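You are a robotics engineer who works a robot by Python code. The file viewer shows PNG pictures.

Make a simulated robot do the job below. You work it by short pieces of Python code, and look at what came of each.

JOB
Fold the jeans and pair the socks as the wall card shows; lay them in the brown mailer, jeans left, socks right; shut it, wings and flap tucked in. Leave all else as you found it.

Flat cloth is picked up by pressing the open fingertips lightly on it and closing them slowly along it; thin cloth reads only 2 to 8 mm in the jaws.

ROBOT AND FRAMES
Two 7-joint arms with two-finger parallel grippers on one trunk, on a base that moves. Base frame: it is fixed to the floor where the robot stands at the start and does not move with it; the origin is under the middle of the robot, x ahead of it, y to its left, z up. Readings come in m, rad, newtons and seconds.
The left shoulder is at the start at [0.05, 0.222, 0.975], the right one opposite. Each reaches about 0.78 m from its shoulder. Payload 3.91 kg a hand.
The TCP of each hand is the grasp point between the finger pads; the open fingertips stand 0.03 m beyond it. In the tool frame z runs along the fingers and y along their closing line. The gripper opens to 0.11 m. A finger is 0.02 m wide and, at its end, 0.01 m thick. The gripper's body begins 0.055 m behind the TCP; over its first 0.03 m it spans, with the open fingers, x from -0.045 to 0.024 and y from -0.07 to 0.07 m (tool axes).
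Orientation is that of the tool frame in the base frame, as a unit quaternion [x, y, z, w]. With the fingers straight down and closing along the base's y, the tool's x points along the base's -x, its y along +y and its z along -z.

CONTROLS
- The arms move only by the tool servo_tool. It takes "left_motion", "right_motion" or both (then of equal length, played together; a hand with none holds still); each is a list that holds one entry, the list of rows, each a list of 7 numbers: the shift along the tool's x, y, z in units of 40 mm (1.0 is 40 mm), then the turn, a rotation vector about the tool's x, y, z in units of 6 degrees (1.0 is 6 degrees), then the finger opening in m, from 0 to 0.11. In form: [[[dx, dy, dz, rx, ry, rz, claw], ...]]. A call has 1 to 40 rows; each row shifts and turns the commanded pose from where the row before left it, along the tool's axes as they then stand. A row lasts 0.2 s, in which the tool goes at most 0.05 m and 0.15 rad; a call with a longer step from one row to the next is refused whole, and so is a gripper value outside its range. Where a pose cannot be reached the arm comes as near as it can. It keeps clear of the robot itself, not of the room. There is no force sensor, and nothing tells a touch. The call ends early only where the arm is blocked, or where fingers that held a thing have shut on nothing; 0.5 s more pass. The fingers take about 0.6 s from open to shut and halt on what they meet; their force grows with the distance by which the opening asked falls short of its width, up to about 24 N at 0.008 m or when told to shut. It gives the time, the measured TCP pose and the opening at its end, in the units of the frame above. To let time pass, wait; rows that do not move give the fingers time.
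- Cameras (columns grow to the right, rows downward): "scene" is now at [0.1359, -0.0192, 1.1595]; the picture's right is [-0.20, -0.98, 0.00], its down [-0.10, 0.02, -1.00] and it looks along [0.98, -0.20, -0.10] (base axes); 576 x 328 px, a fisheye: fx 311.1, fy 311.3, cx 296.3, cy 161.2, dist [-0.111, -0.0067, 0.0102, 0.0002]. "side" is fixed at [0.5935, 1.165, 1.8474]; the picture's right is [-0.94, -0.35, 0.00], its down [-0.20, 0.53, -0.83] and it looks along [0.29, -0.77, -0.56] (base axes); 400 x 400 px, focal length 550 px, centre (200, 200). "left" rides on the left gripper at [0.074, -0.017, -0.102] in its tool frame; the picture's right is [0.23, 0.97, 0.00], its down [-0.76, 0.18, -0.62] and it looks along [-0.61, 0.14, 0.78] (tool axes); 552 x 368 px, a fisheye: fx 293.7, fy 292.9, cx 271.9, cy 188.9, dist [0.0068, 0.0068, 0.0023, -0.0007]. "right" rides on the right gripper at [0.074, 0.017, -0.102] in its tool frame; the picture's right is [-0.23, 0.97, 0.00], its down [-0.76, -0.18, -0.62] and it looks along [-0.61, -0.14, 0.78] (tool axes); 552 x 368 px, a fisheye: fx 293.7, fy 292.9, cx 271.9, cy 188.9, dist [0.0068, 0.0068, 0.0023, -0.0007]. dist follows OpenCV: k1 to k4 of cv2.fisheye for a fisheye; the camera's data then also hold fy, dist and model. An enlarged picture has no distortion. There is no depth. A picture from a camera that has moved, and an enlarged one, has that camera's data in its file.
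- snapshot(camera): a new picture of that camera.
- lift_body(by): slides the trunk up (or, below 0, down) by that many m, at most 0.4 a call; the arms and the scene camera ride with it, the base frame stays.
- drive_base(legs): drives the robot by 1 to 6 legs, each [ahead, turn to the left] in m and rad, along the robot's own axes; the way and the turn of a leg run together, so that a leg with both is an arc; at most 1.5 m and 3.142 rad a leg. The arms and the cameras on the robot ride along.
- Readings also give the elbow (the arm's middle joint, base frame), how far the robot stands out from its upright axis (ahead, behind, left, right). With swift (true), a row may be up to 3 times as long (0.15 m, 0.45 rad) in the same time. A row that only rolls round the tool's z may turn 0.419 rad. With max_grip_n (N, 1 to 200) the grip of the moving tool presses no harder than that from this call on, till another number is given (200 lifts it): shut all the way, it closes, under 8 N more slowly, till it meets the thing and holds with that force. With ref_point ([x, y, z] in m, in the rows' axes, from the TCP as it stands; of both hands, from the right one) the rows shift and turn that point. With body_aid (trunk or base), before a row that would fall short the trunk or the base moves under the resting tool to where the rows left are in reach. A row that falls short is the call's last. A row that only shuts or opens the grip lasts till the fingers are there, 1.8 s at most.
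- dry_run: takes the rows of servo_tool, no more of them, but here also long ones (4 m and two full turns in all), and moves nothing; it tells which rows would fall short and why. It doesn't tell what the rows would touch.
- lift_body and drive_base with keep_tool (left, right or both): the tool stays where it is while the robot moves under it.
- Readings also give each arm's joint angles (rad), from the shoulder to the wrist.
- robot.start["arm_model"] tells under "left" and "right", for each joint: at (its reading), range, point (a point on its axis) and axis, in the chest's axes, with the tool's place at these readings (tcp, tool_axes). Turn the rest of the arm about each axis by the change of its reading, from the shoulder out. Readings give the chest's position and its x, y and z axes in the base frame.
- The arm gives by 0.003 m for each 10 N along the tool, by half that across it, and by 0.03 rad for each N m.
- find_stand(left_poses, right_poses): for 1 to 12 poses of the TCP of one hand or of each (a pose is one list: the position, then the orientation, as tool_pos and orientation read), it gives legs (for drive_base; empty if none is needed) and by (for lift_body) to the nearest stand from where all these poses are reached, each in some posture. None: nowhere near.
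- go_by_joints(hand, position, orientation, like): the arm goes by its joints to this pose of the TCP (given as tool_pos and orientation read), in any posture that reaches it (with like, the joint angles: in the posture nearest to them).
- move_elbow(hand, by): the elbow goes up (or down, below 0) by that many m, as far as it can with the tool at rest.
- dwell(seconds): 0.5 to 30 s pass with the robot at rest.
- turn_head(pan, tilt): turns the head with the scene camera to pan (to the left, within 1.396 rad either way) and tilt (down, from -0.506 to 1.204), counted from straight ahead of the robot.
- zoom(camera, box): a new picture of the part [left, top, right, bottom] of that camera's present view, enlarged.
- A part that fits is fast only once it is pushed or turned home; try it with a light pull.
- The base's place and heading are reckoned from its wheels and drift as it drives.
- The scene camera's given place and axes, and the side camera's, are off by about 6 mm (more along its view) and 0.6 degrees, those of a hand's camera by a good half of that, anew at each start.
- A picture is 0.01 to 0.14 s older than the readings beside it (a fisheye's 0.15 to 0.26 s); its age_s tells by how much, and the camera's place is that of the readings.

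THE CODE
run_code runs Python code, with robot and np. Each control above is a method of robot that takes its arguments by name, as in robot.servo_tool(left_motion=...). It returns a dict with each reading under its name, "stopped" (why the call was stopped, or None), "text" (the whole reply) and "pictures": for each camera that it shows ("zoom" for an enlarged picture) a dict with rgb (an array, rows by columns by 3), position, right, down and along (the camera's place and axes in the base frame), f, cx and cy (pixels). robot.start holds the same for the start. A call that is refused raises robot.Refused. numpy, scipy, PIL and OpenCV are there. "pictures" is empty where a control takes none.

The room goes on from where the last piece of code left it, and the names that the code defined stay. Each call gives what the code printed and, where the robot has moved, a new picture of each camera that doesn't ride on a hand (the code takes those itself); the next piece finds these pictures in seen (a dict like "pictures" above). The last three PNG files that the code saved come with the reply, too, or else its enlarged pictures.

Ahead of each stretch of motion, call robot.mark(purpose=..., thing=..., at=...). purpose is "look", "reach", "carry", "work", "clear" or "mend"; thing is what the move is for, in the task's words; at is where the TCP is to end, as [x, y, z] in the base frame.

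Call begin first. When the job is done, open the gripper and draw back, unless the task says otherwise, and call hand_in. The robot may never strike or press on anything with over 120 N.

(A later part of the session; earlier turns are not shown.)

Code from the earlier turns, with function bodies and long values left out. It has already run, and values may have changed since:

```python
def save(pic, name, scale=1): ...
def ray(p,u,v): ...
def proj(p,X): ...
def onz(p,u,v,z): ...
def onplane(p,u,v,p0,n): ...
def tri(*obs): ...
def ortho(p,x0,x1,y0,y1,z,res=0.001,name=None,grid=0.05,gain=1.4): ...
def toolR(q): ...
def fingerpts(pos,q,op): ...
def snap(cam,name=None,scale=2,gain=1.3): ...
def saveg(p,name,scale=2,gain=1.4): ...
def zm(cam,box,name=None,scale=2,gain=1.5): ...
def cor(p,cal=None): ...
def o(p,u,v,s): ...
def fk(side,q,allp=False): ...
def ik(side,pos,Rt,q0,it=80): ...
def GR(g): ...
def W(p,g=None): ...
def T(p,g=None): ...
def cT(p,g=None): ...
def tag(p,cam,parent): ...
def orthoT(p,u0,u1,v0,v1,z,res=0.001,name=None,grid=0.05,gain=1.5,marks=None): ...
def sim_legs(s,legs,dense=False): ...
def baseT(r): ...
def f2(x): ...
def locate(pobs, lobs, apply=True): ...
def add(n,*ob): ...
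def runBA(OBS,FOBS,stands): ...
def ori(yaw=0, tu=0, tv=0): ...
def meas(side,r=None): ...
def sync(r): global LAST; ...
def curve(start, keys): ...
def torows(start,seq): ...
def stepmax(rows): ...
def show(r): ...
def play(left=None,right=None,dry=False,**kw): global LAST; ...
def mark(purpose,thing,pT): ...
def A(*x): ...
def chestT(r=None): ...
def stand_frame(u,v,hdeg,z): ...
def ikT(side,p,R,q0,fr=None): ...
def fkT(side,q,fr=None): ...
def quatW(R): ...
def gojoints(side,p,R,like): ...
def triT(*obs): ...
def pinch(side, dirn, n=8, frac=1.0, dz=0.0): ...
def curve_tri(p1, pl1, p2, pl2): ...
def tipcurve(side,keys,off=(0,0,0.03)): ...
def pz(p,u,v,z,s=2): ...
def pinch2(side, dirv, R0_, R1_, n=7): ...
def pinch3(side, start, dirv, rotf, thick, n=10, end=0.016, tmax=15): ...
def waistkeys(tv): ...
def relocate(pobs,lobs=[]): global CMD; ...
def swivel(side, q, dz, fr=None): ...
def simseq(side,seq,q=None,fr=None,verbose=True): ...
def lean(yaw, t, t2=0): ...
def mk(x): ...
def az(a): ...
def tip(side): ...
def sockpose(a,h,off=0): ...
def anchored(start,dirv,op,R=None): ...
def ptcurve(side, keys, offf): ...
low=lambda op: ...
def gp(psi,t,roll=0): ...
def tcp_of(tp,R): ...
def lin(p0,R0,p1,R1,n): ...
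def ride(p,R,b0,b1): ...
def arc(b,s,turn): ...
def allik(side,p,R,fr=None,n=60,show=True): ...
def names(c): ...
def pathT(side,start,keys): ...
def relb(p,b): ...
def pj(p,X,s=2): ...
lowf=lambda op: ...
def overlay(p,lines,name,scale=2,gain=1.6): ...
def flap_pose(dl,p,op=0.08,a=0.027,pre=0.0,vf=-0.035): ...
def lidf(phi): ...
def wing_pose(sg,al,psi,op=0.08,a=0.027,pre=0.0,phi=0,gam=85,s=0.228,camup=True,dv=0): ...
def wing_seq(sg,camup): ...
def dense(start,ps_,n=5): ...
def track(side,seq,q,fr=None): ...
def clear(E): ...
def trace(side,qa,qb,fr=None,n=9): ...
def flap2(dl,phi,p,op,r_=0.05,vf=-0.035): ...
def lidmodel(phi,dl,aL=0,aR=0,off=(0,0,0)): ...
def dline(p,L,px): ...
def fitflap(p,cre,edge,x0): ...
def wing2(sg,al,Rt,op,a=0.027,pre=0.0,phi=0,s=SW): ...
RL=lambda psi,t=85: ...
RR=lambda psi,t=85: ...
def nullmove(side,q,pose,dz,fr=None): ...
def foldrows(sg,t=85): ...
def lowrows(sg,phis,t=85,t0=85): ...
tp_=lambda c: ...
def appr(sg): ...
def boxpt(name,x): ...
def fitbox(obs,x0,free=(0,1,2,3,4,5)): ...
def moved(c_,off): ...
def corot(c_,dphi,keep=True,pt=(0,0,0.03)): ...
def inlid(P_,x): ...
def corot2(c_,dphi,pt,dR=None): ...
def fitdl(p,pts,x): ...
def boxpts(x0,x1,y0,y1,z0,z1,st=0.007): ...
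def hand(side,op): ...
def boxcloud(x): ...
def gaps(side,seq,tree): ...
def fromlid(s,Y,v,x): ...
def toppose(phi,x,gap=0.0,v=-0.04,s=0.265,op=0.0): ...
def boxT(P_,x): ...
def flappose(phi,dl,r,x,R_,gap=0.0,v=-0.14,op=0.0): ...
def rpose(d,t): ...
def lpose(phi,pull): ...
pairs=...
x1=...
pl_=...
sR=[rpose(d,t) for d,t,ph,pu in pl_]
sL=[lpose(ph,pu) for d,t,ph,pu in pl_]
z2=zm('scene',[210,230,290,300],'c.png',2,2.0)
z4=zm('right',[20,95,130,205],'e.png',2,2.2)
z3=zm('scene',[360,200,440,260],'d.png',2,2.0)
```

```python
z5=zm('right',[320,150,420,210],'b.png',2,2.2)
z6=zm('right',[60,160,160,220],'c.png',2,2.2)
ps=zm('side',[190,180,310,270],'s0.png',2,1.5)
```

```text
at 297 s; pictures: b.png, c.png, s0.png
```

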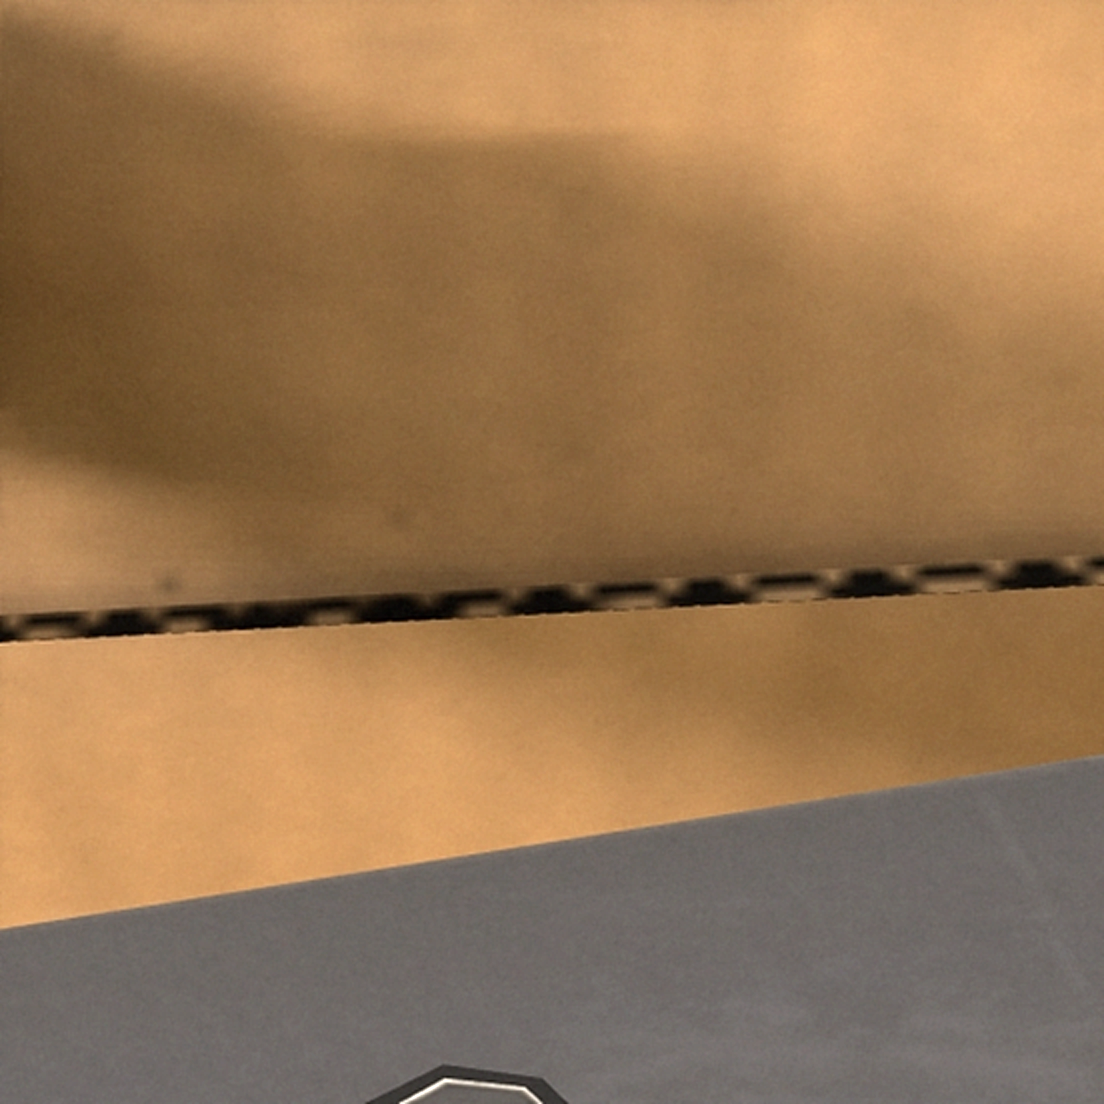

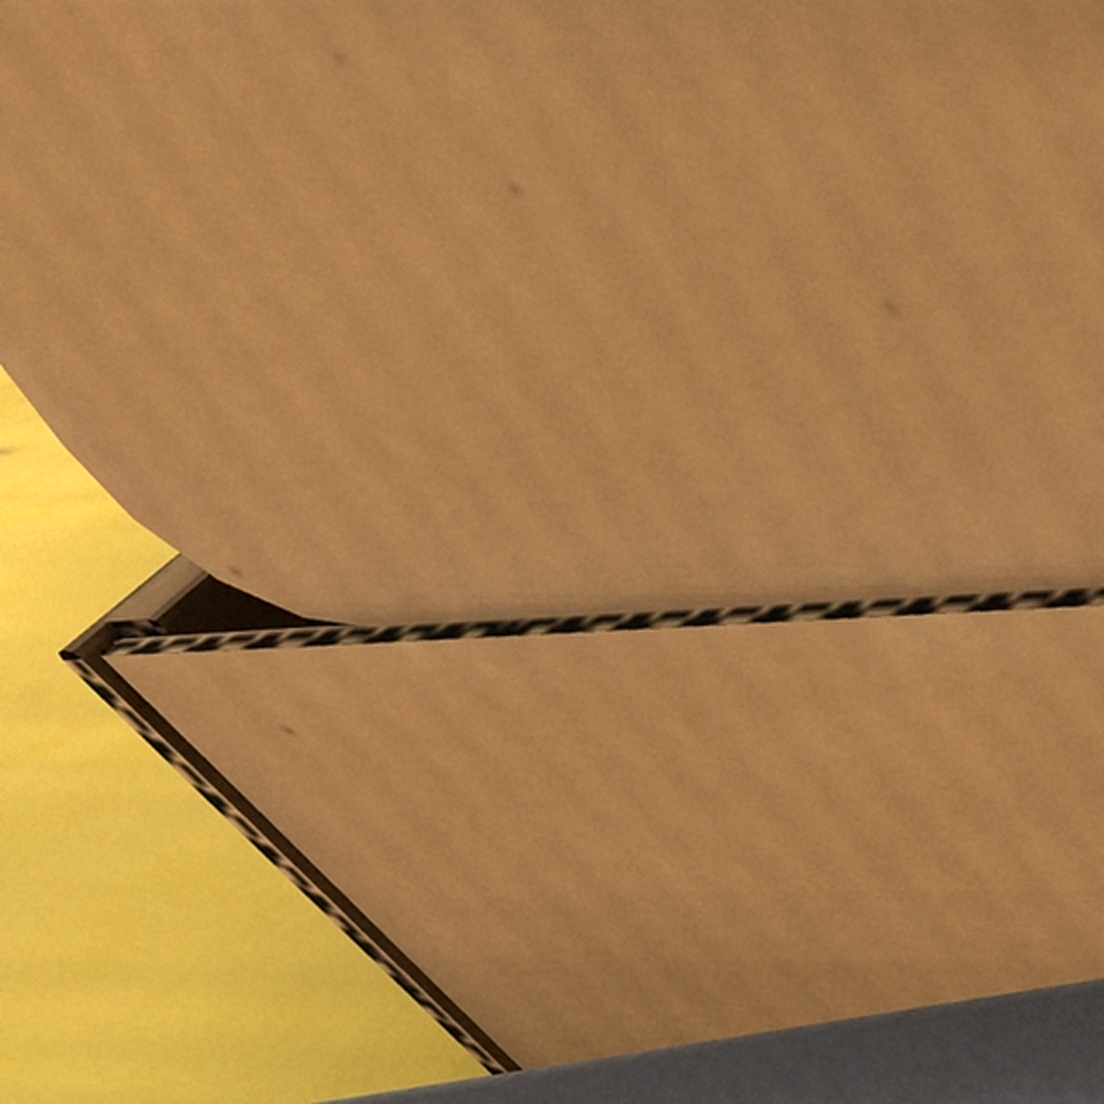

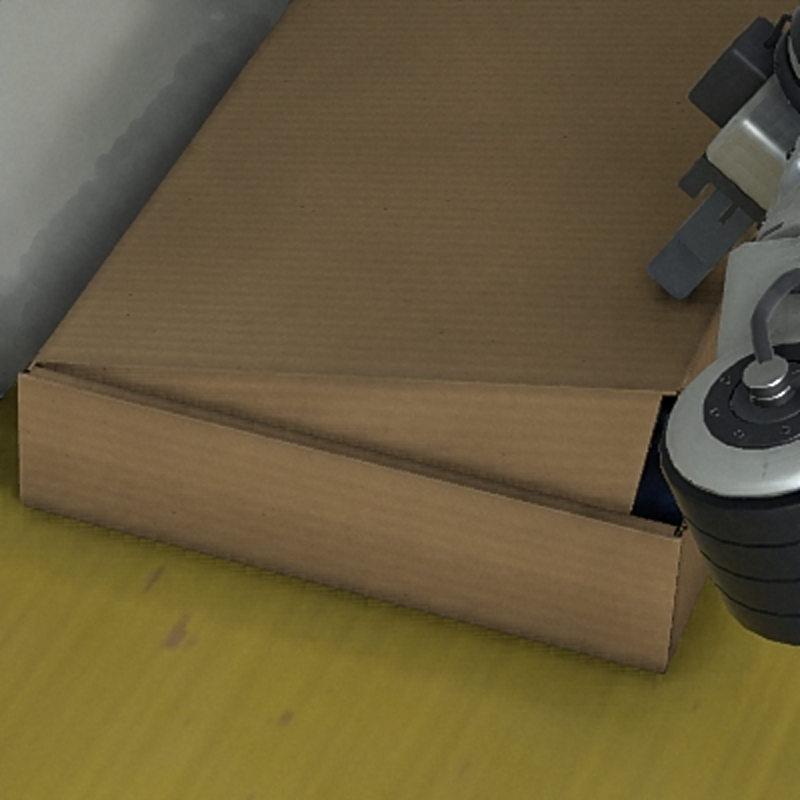

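```python
pl_=[((0.0148,-0.008),90,78.8,0.0065),((0.0158,-0.004),90,78.8,0.0072),((0.017,-0.002),90,78.8,0.008),((0.018,-0.002),90,78.9,0.008)]
sR=[rpose(d,t) for d,t,ph,pu in pl_]; sL=[lpose(ph,pu) for d,t,ph,pu in pl_]
mark('work','mailer flap',sR[-1][0])
r=play(sL,sR)
z2=zm('scene',[210,230,290,300],'c.png',2,2.0)
z5=zm('right',[320,150,420,210],'b.png',2,2.2)
z4=zm('right',[20,95,130,205],'e.png',2,2.2)
```

```text
t 298.3 stopped: None chest z 1.203
left pos [ 0.7984 -0.0407  0.97  ] err mm [ 4.  -1.7  9.8] rot err [-0.4 -1.2  0.1] open 0.0 q [1.166, 0.117, -1.388, 1.738, 0.686, -1.651, 1.337] elbow [0.681 0.257 1.089]
right pos [ 0.7633 -0.1729  0.9126] err mm [-2.5 -0.3 -0.3] rot err [0.1 0.8 0.1] open 0.0 q [-0.457, 0.278, -0.126, 2.059, -2.257, 0.005, -0.689] elbow [ 0.299 -0.284  0.937]
at 298 s; pictures: scene, side, c.png, b.png, e.png
```

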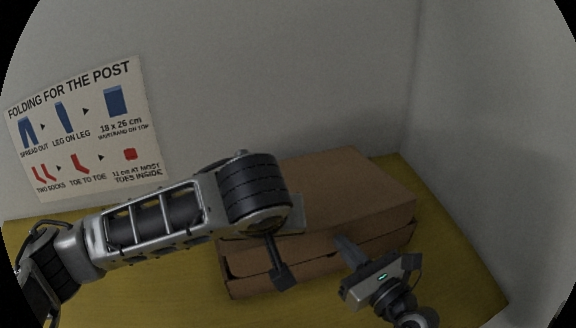

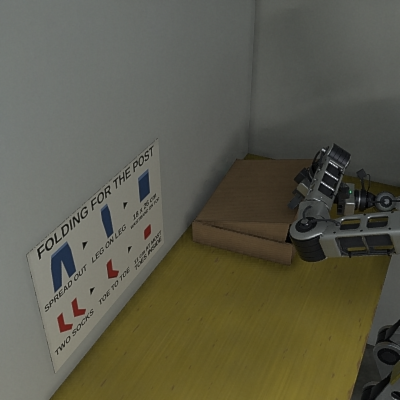

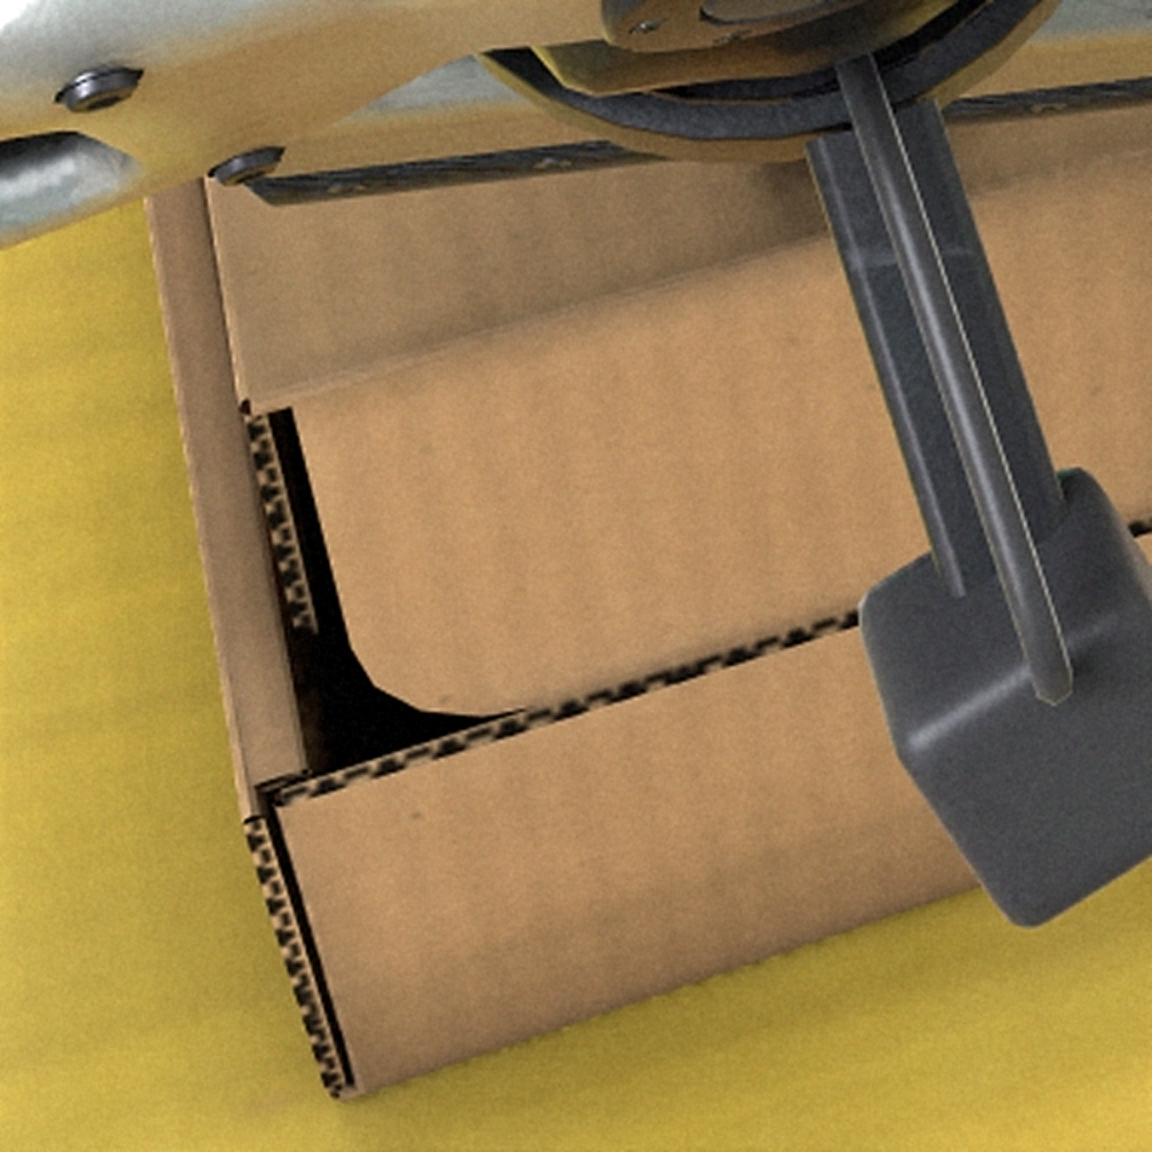

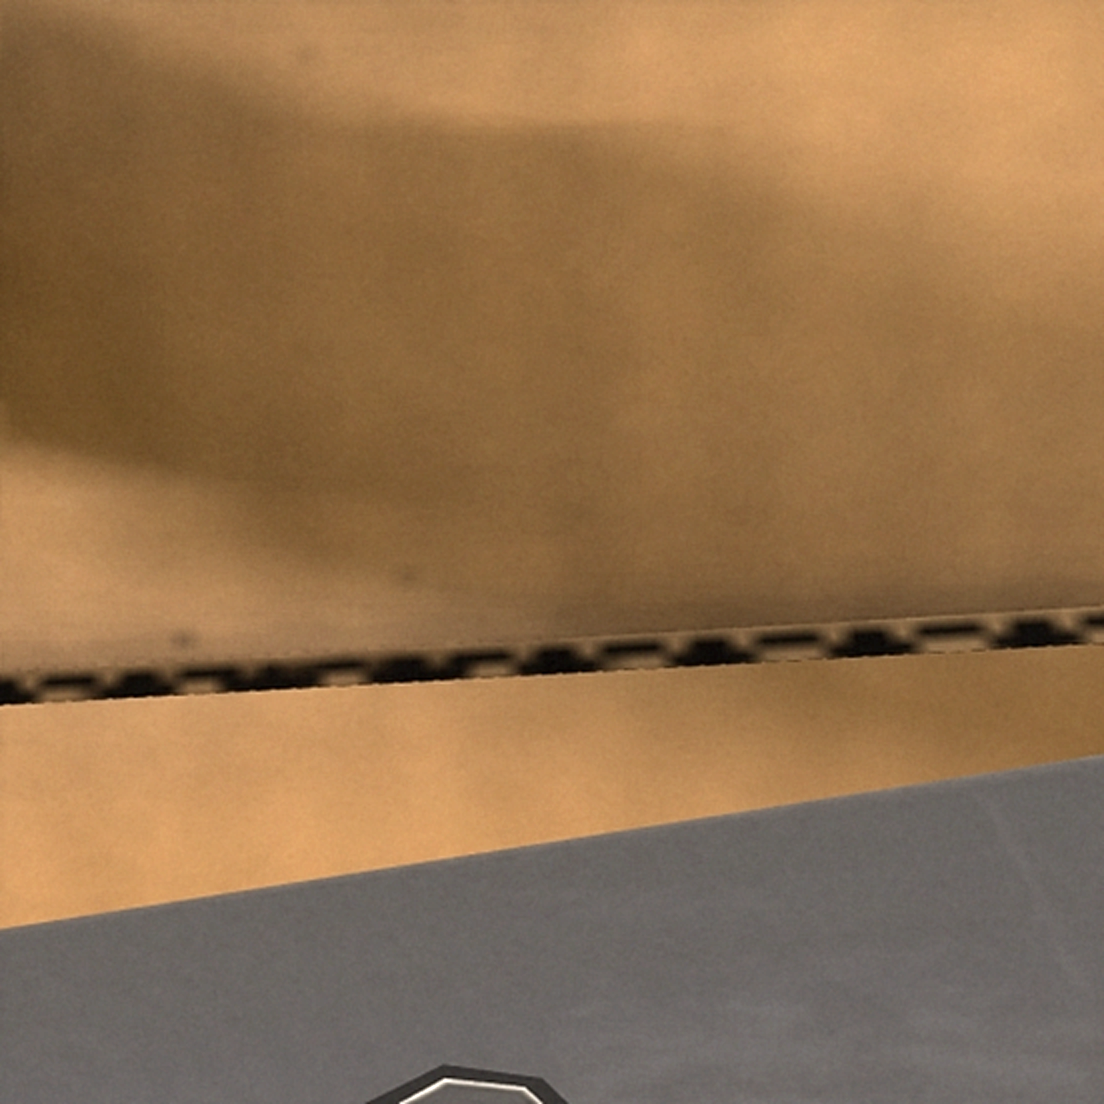

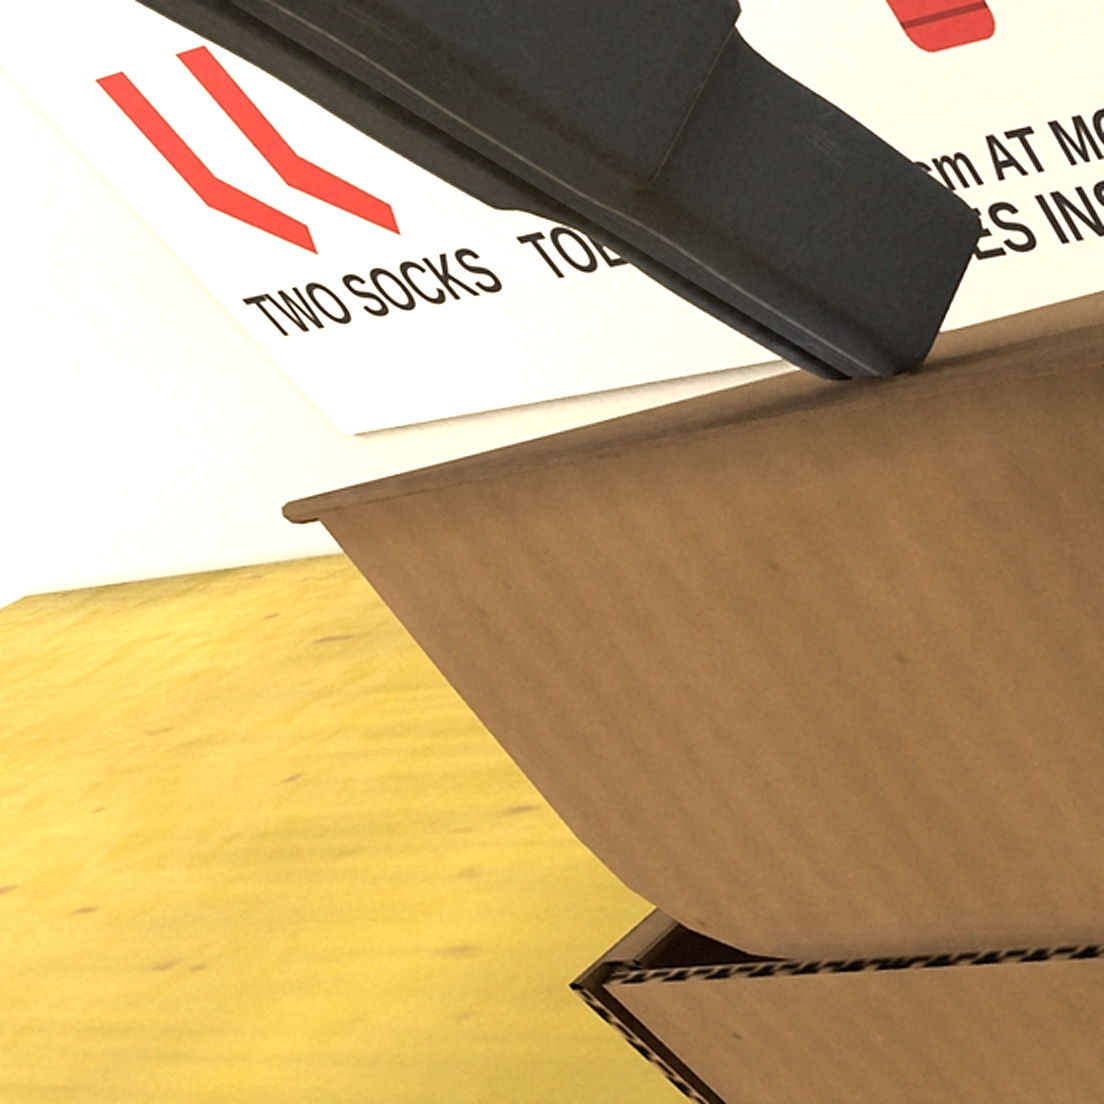

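```python
pl_=[((0.0178,-0.007),90,78.9,0.008),((0.0175,-0.014),90,78.9,0.008),((0.0175,-0.021),90,78.9,0.008),((0.0177,-0.0255),90,78.9,0.008),((0.0183,-0.023),90,79.0,0.008),((0.019,-0.0205),90,79.1,0.008)]
sR=[rpose(d,t) for d,t,ph,pu in pl_]; sL=[lpose(ph,pu) for d,t,ph,pu in pl_]
print([tp_(c).round(4) for c in sR])
mark('work','mailer flap',sR[-1][0])
r=play(sL,sR)
z2=zm('scene',[210,230,290,300],'c.png',2,2.0)
pc=zm('scene',[200,150,460,320],'a.png',2,2.0)
pr=snap('right','r0.png',2,1.5)
```

```text
[array([ 0.7946, -0.1653,  0.9079]), array([ 0.7943, -0.1653,  0.9009]), array([ 0.7943, -0.1653,  0.8939]), array([ 0.7945, -0.1653,  0.8894]), array([ 0.7951, -0.1653,  0.8919]), array([ 0.7958, -0.1653,  0.8944])]
t 299.8 stopped: None chest z 1.2029
left pos [ 0.7983 -0.0407  0.97  ] err mm [ 4.1 -1.7 10.7] rot err [-0.4 -1.4  0.1] open 0.0 q [1.166, 0.117, -1.388, 1.738, 0.682, -1.648, 1.339] elbow [0.681 0.257 1.089]
right pos [ 0.7631 -0.1727  0.8977] err mm [-3.7 -0.1  3.3] rot err [-0.1 -0.1 -0.4] open 0.0 q [-0.44, 0.333, -0.185, 1.997, -2.244, -0.101, -0.681] elbow [ 0.306 -0.298  0.939]
at 300 s; pictures: scene, side, c.png, a.png, r0.png
```

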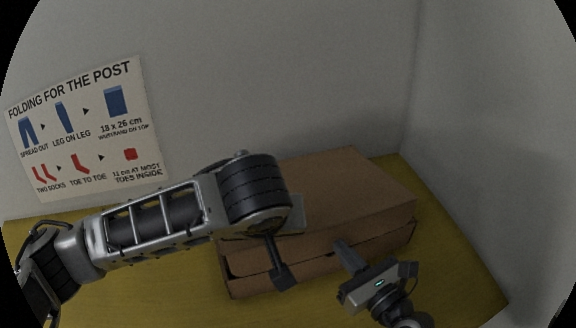

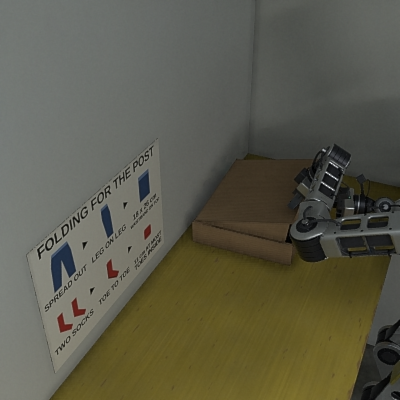

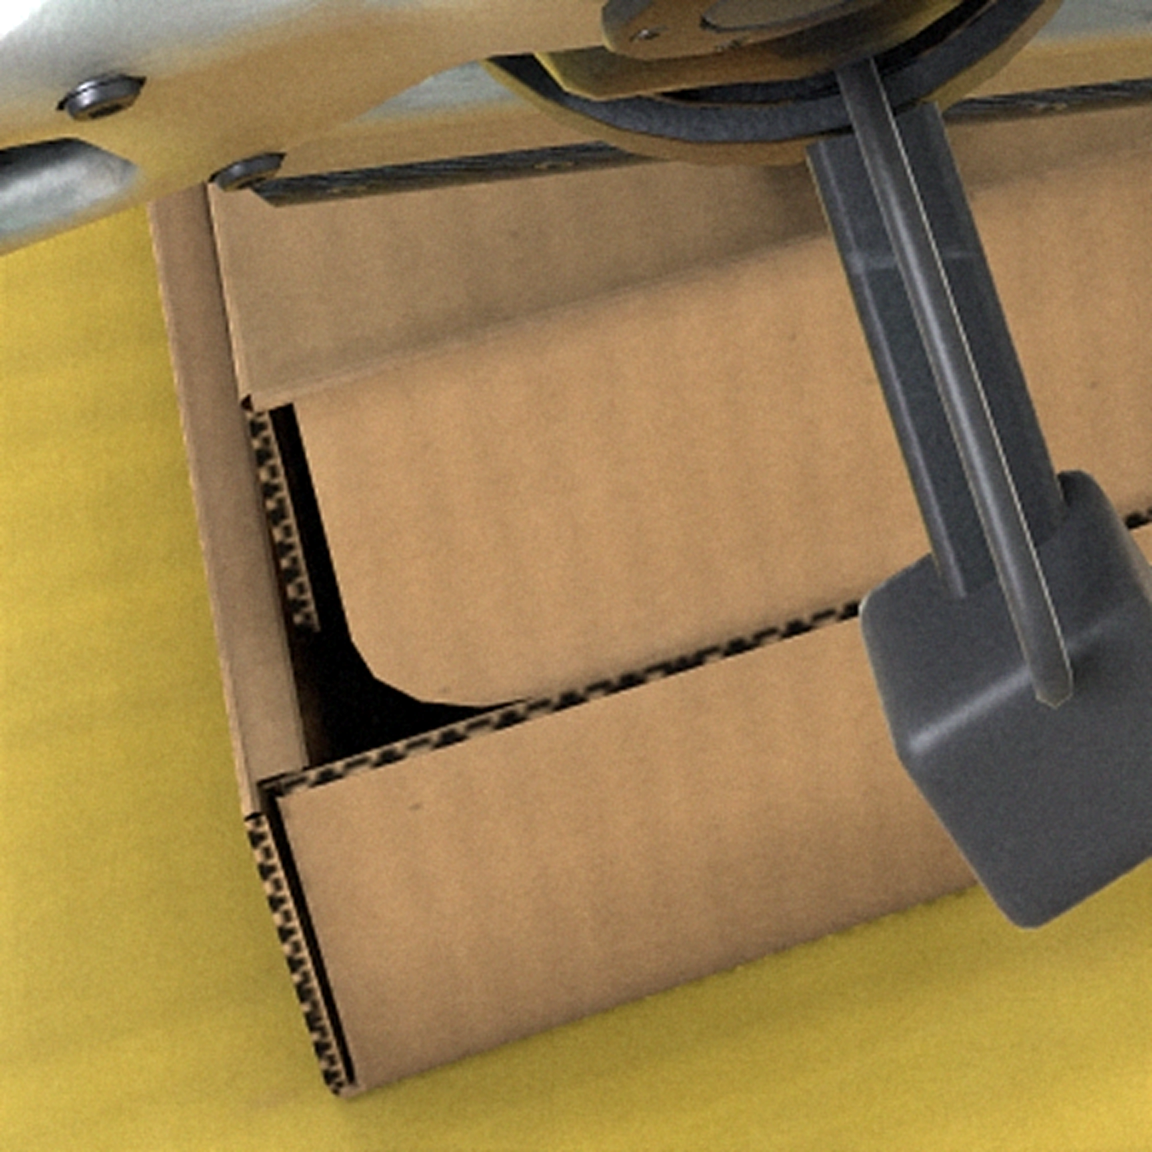

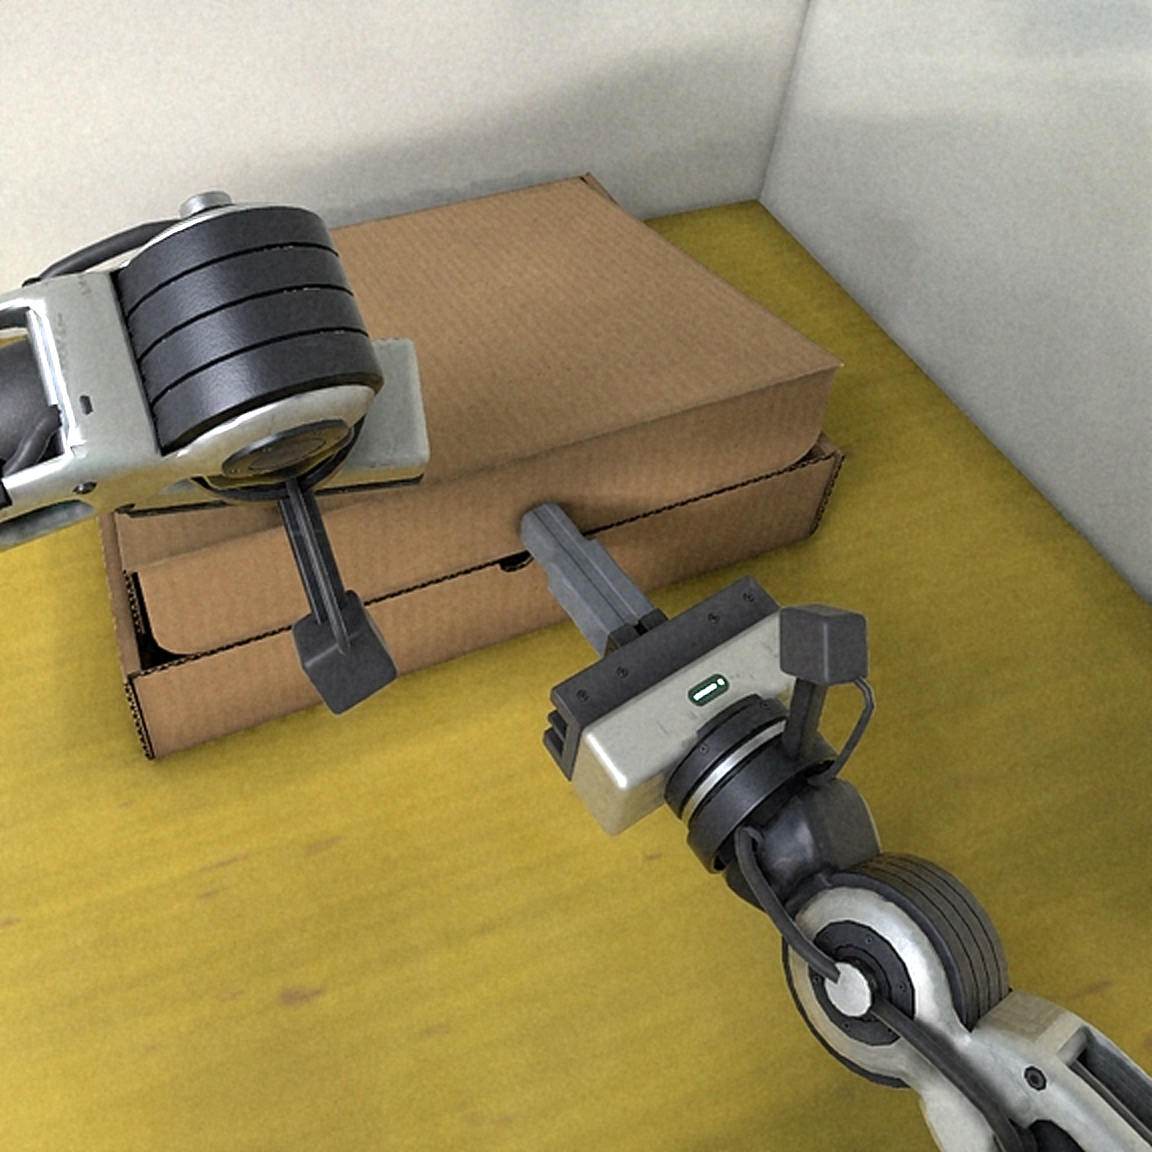

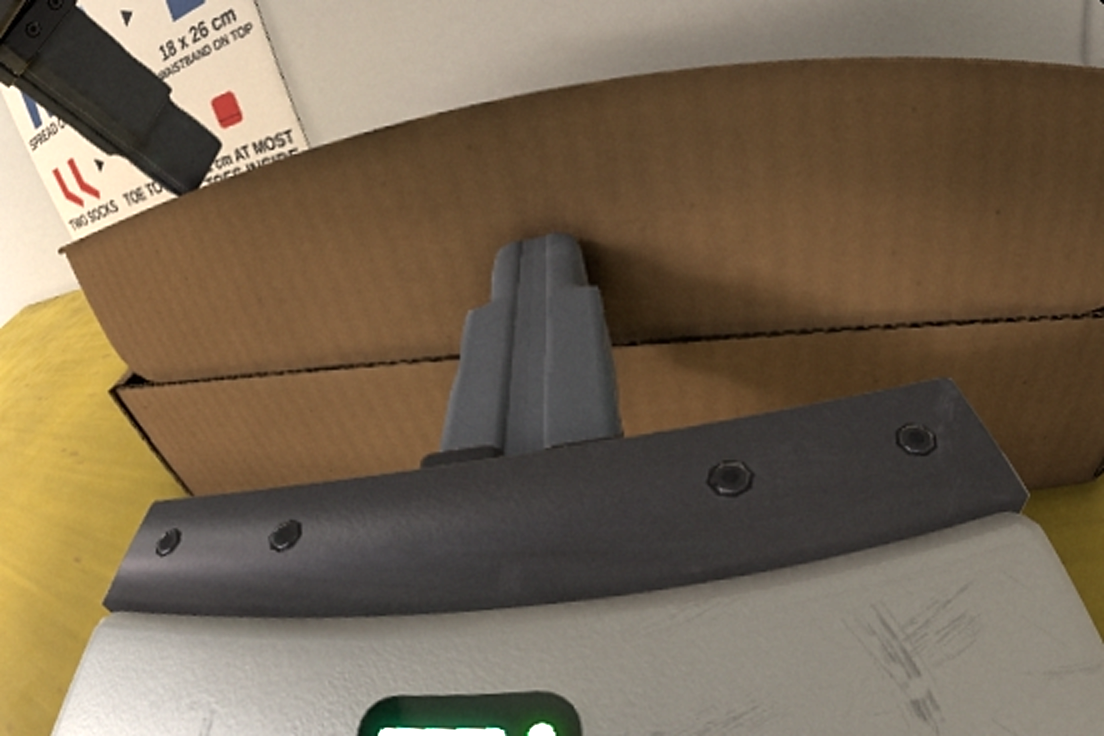

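```python
pl_=[((0.019,-0.0175),90,78.4,0.0075),((0.0192,-0.0145),90,77.6,0.007),((0.0196,-0.013),90,77.0,0.0068),((0.020,-0.0125),90,76.8,0.0068)]
sR=[rpose(d,t) for d,t,ph,pu in pl_]; sL=[lpose(ph,pu) for d,t,ph,pu in pl_]
mark('mend','mailer flap',sR[-1][0])
r=play(sL,sR)
z2=zm('scene',[210,230,290,300],'c.png',2,2.0)
z5=zm('right',[320,130,420,190],'b.png',2,2.2)
z4=zm('right',[20,95,130,205],'e.png',2,2.2)
```

```text
t 300.9 stopped: None chest z 1.2029
left pos [ 0.799  -0.0402  0.9707] err mm [ 1.4 -1.1  1. ] rot err [ 0.  -0.  -0.1] open 0.0 q [1.169, 0.113, -1.377, 1.728, 0.71, -1.66, 1.323] elbow [0.681 0.256 1.09 ]
right pos [ 0.7675 -0.1721  0.904 ] err mm [-0.2  0.5  1.6] rot err [-0.   0.2 -0.3] open 0.0 q [-0.436, 0.298, -0.155, 2.018, -2.244, -0.044, -0.696] elbow [ 0.305 -0.289  0.936]
at 301 s; pictures: scene, side, c.png, b.png, e.png
```

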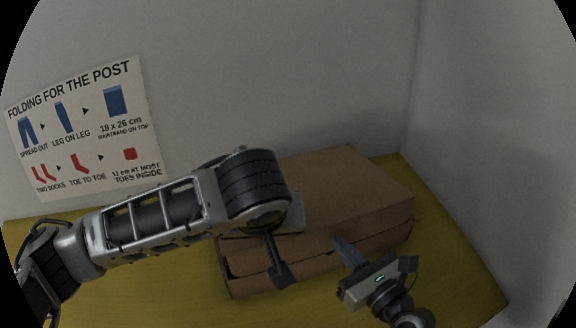

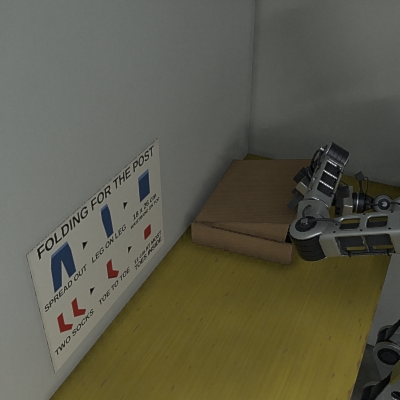

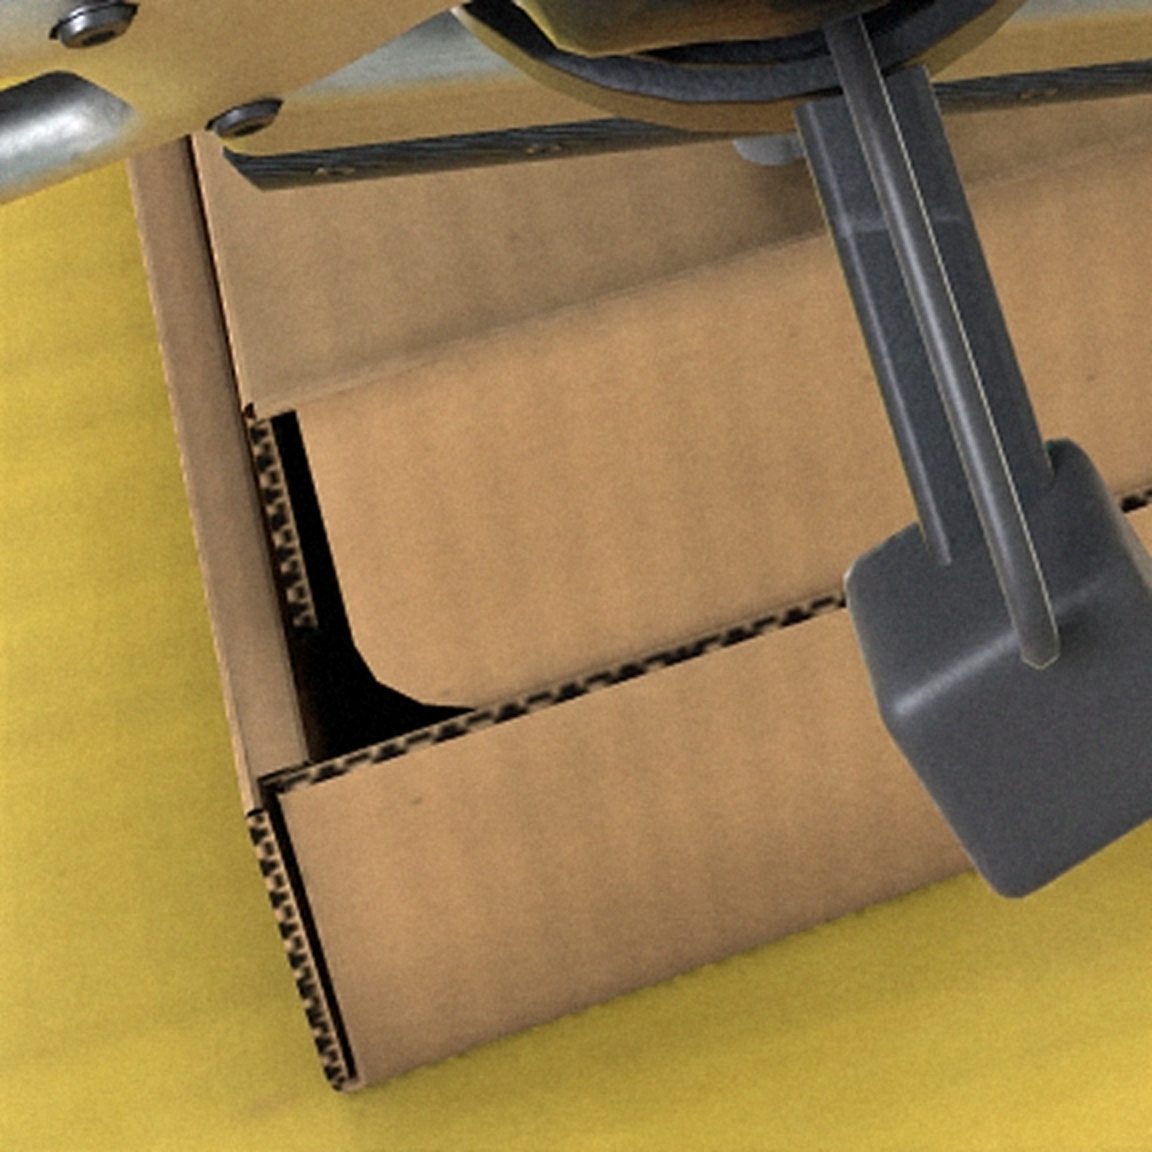

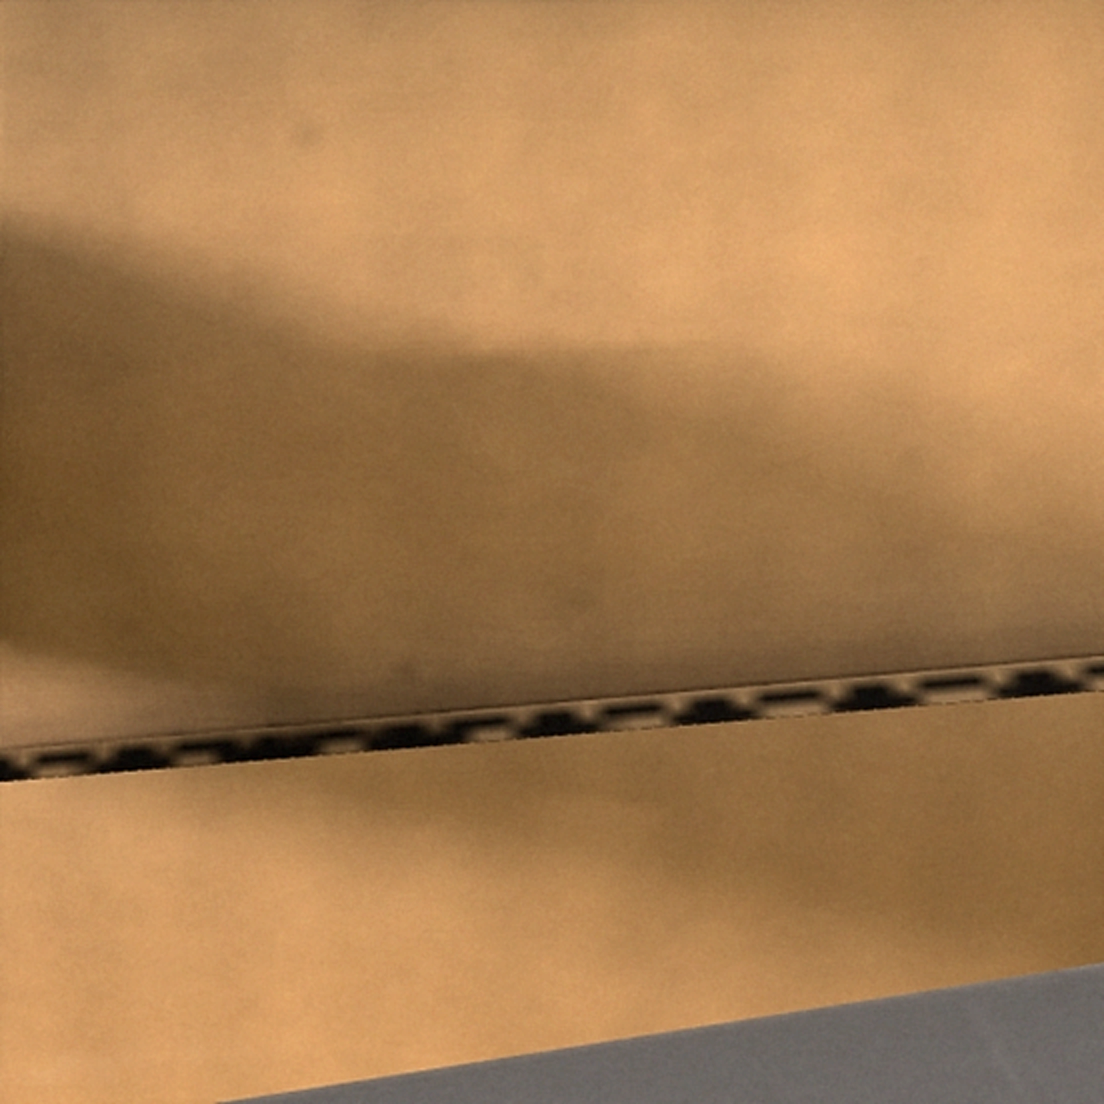

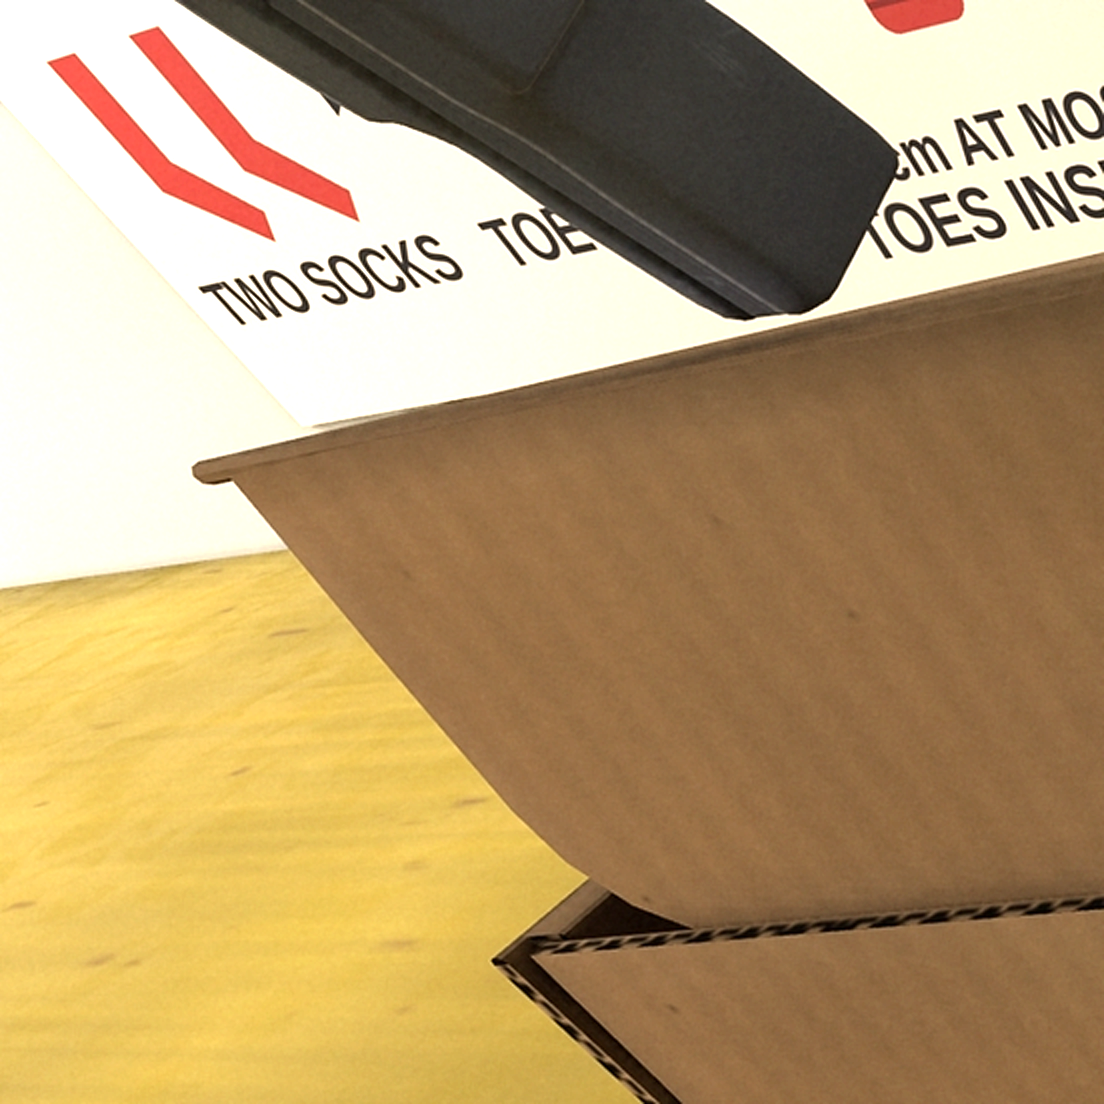

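```python
pc=zm('scene',[200,150,460,320],'a.png',2,2.0)
ps=zm('side',[180,100,350,280],'s0.png',2,1.3)
z3=zm('scene',[360,200,440,260],'d.png',2,2.0)
print(triT((z2,243/2,410/2),(z4,193/2,470/2)))
```

```text
(array([0.7846, 0.0317, 0.9411]), [0.0005, 0.0005])
at 301 s; pictures: a.png, s0.png, d.png
```

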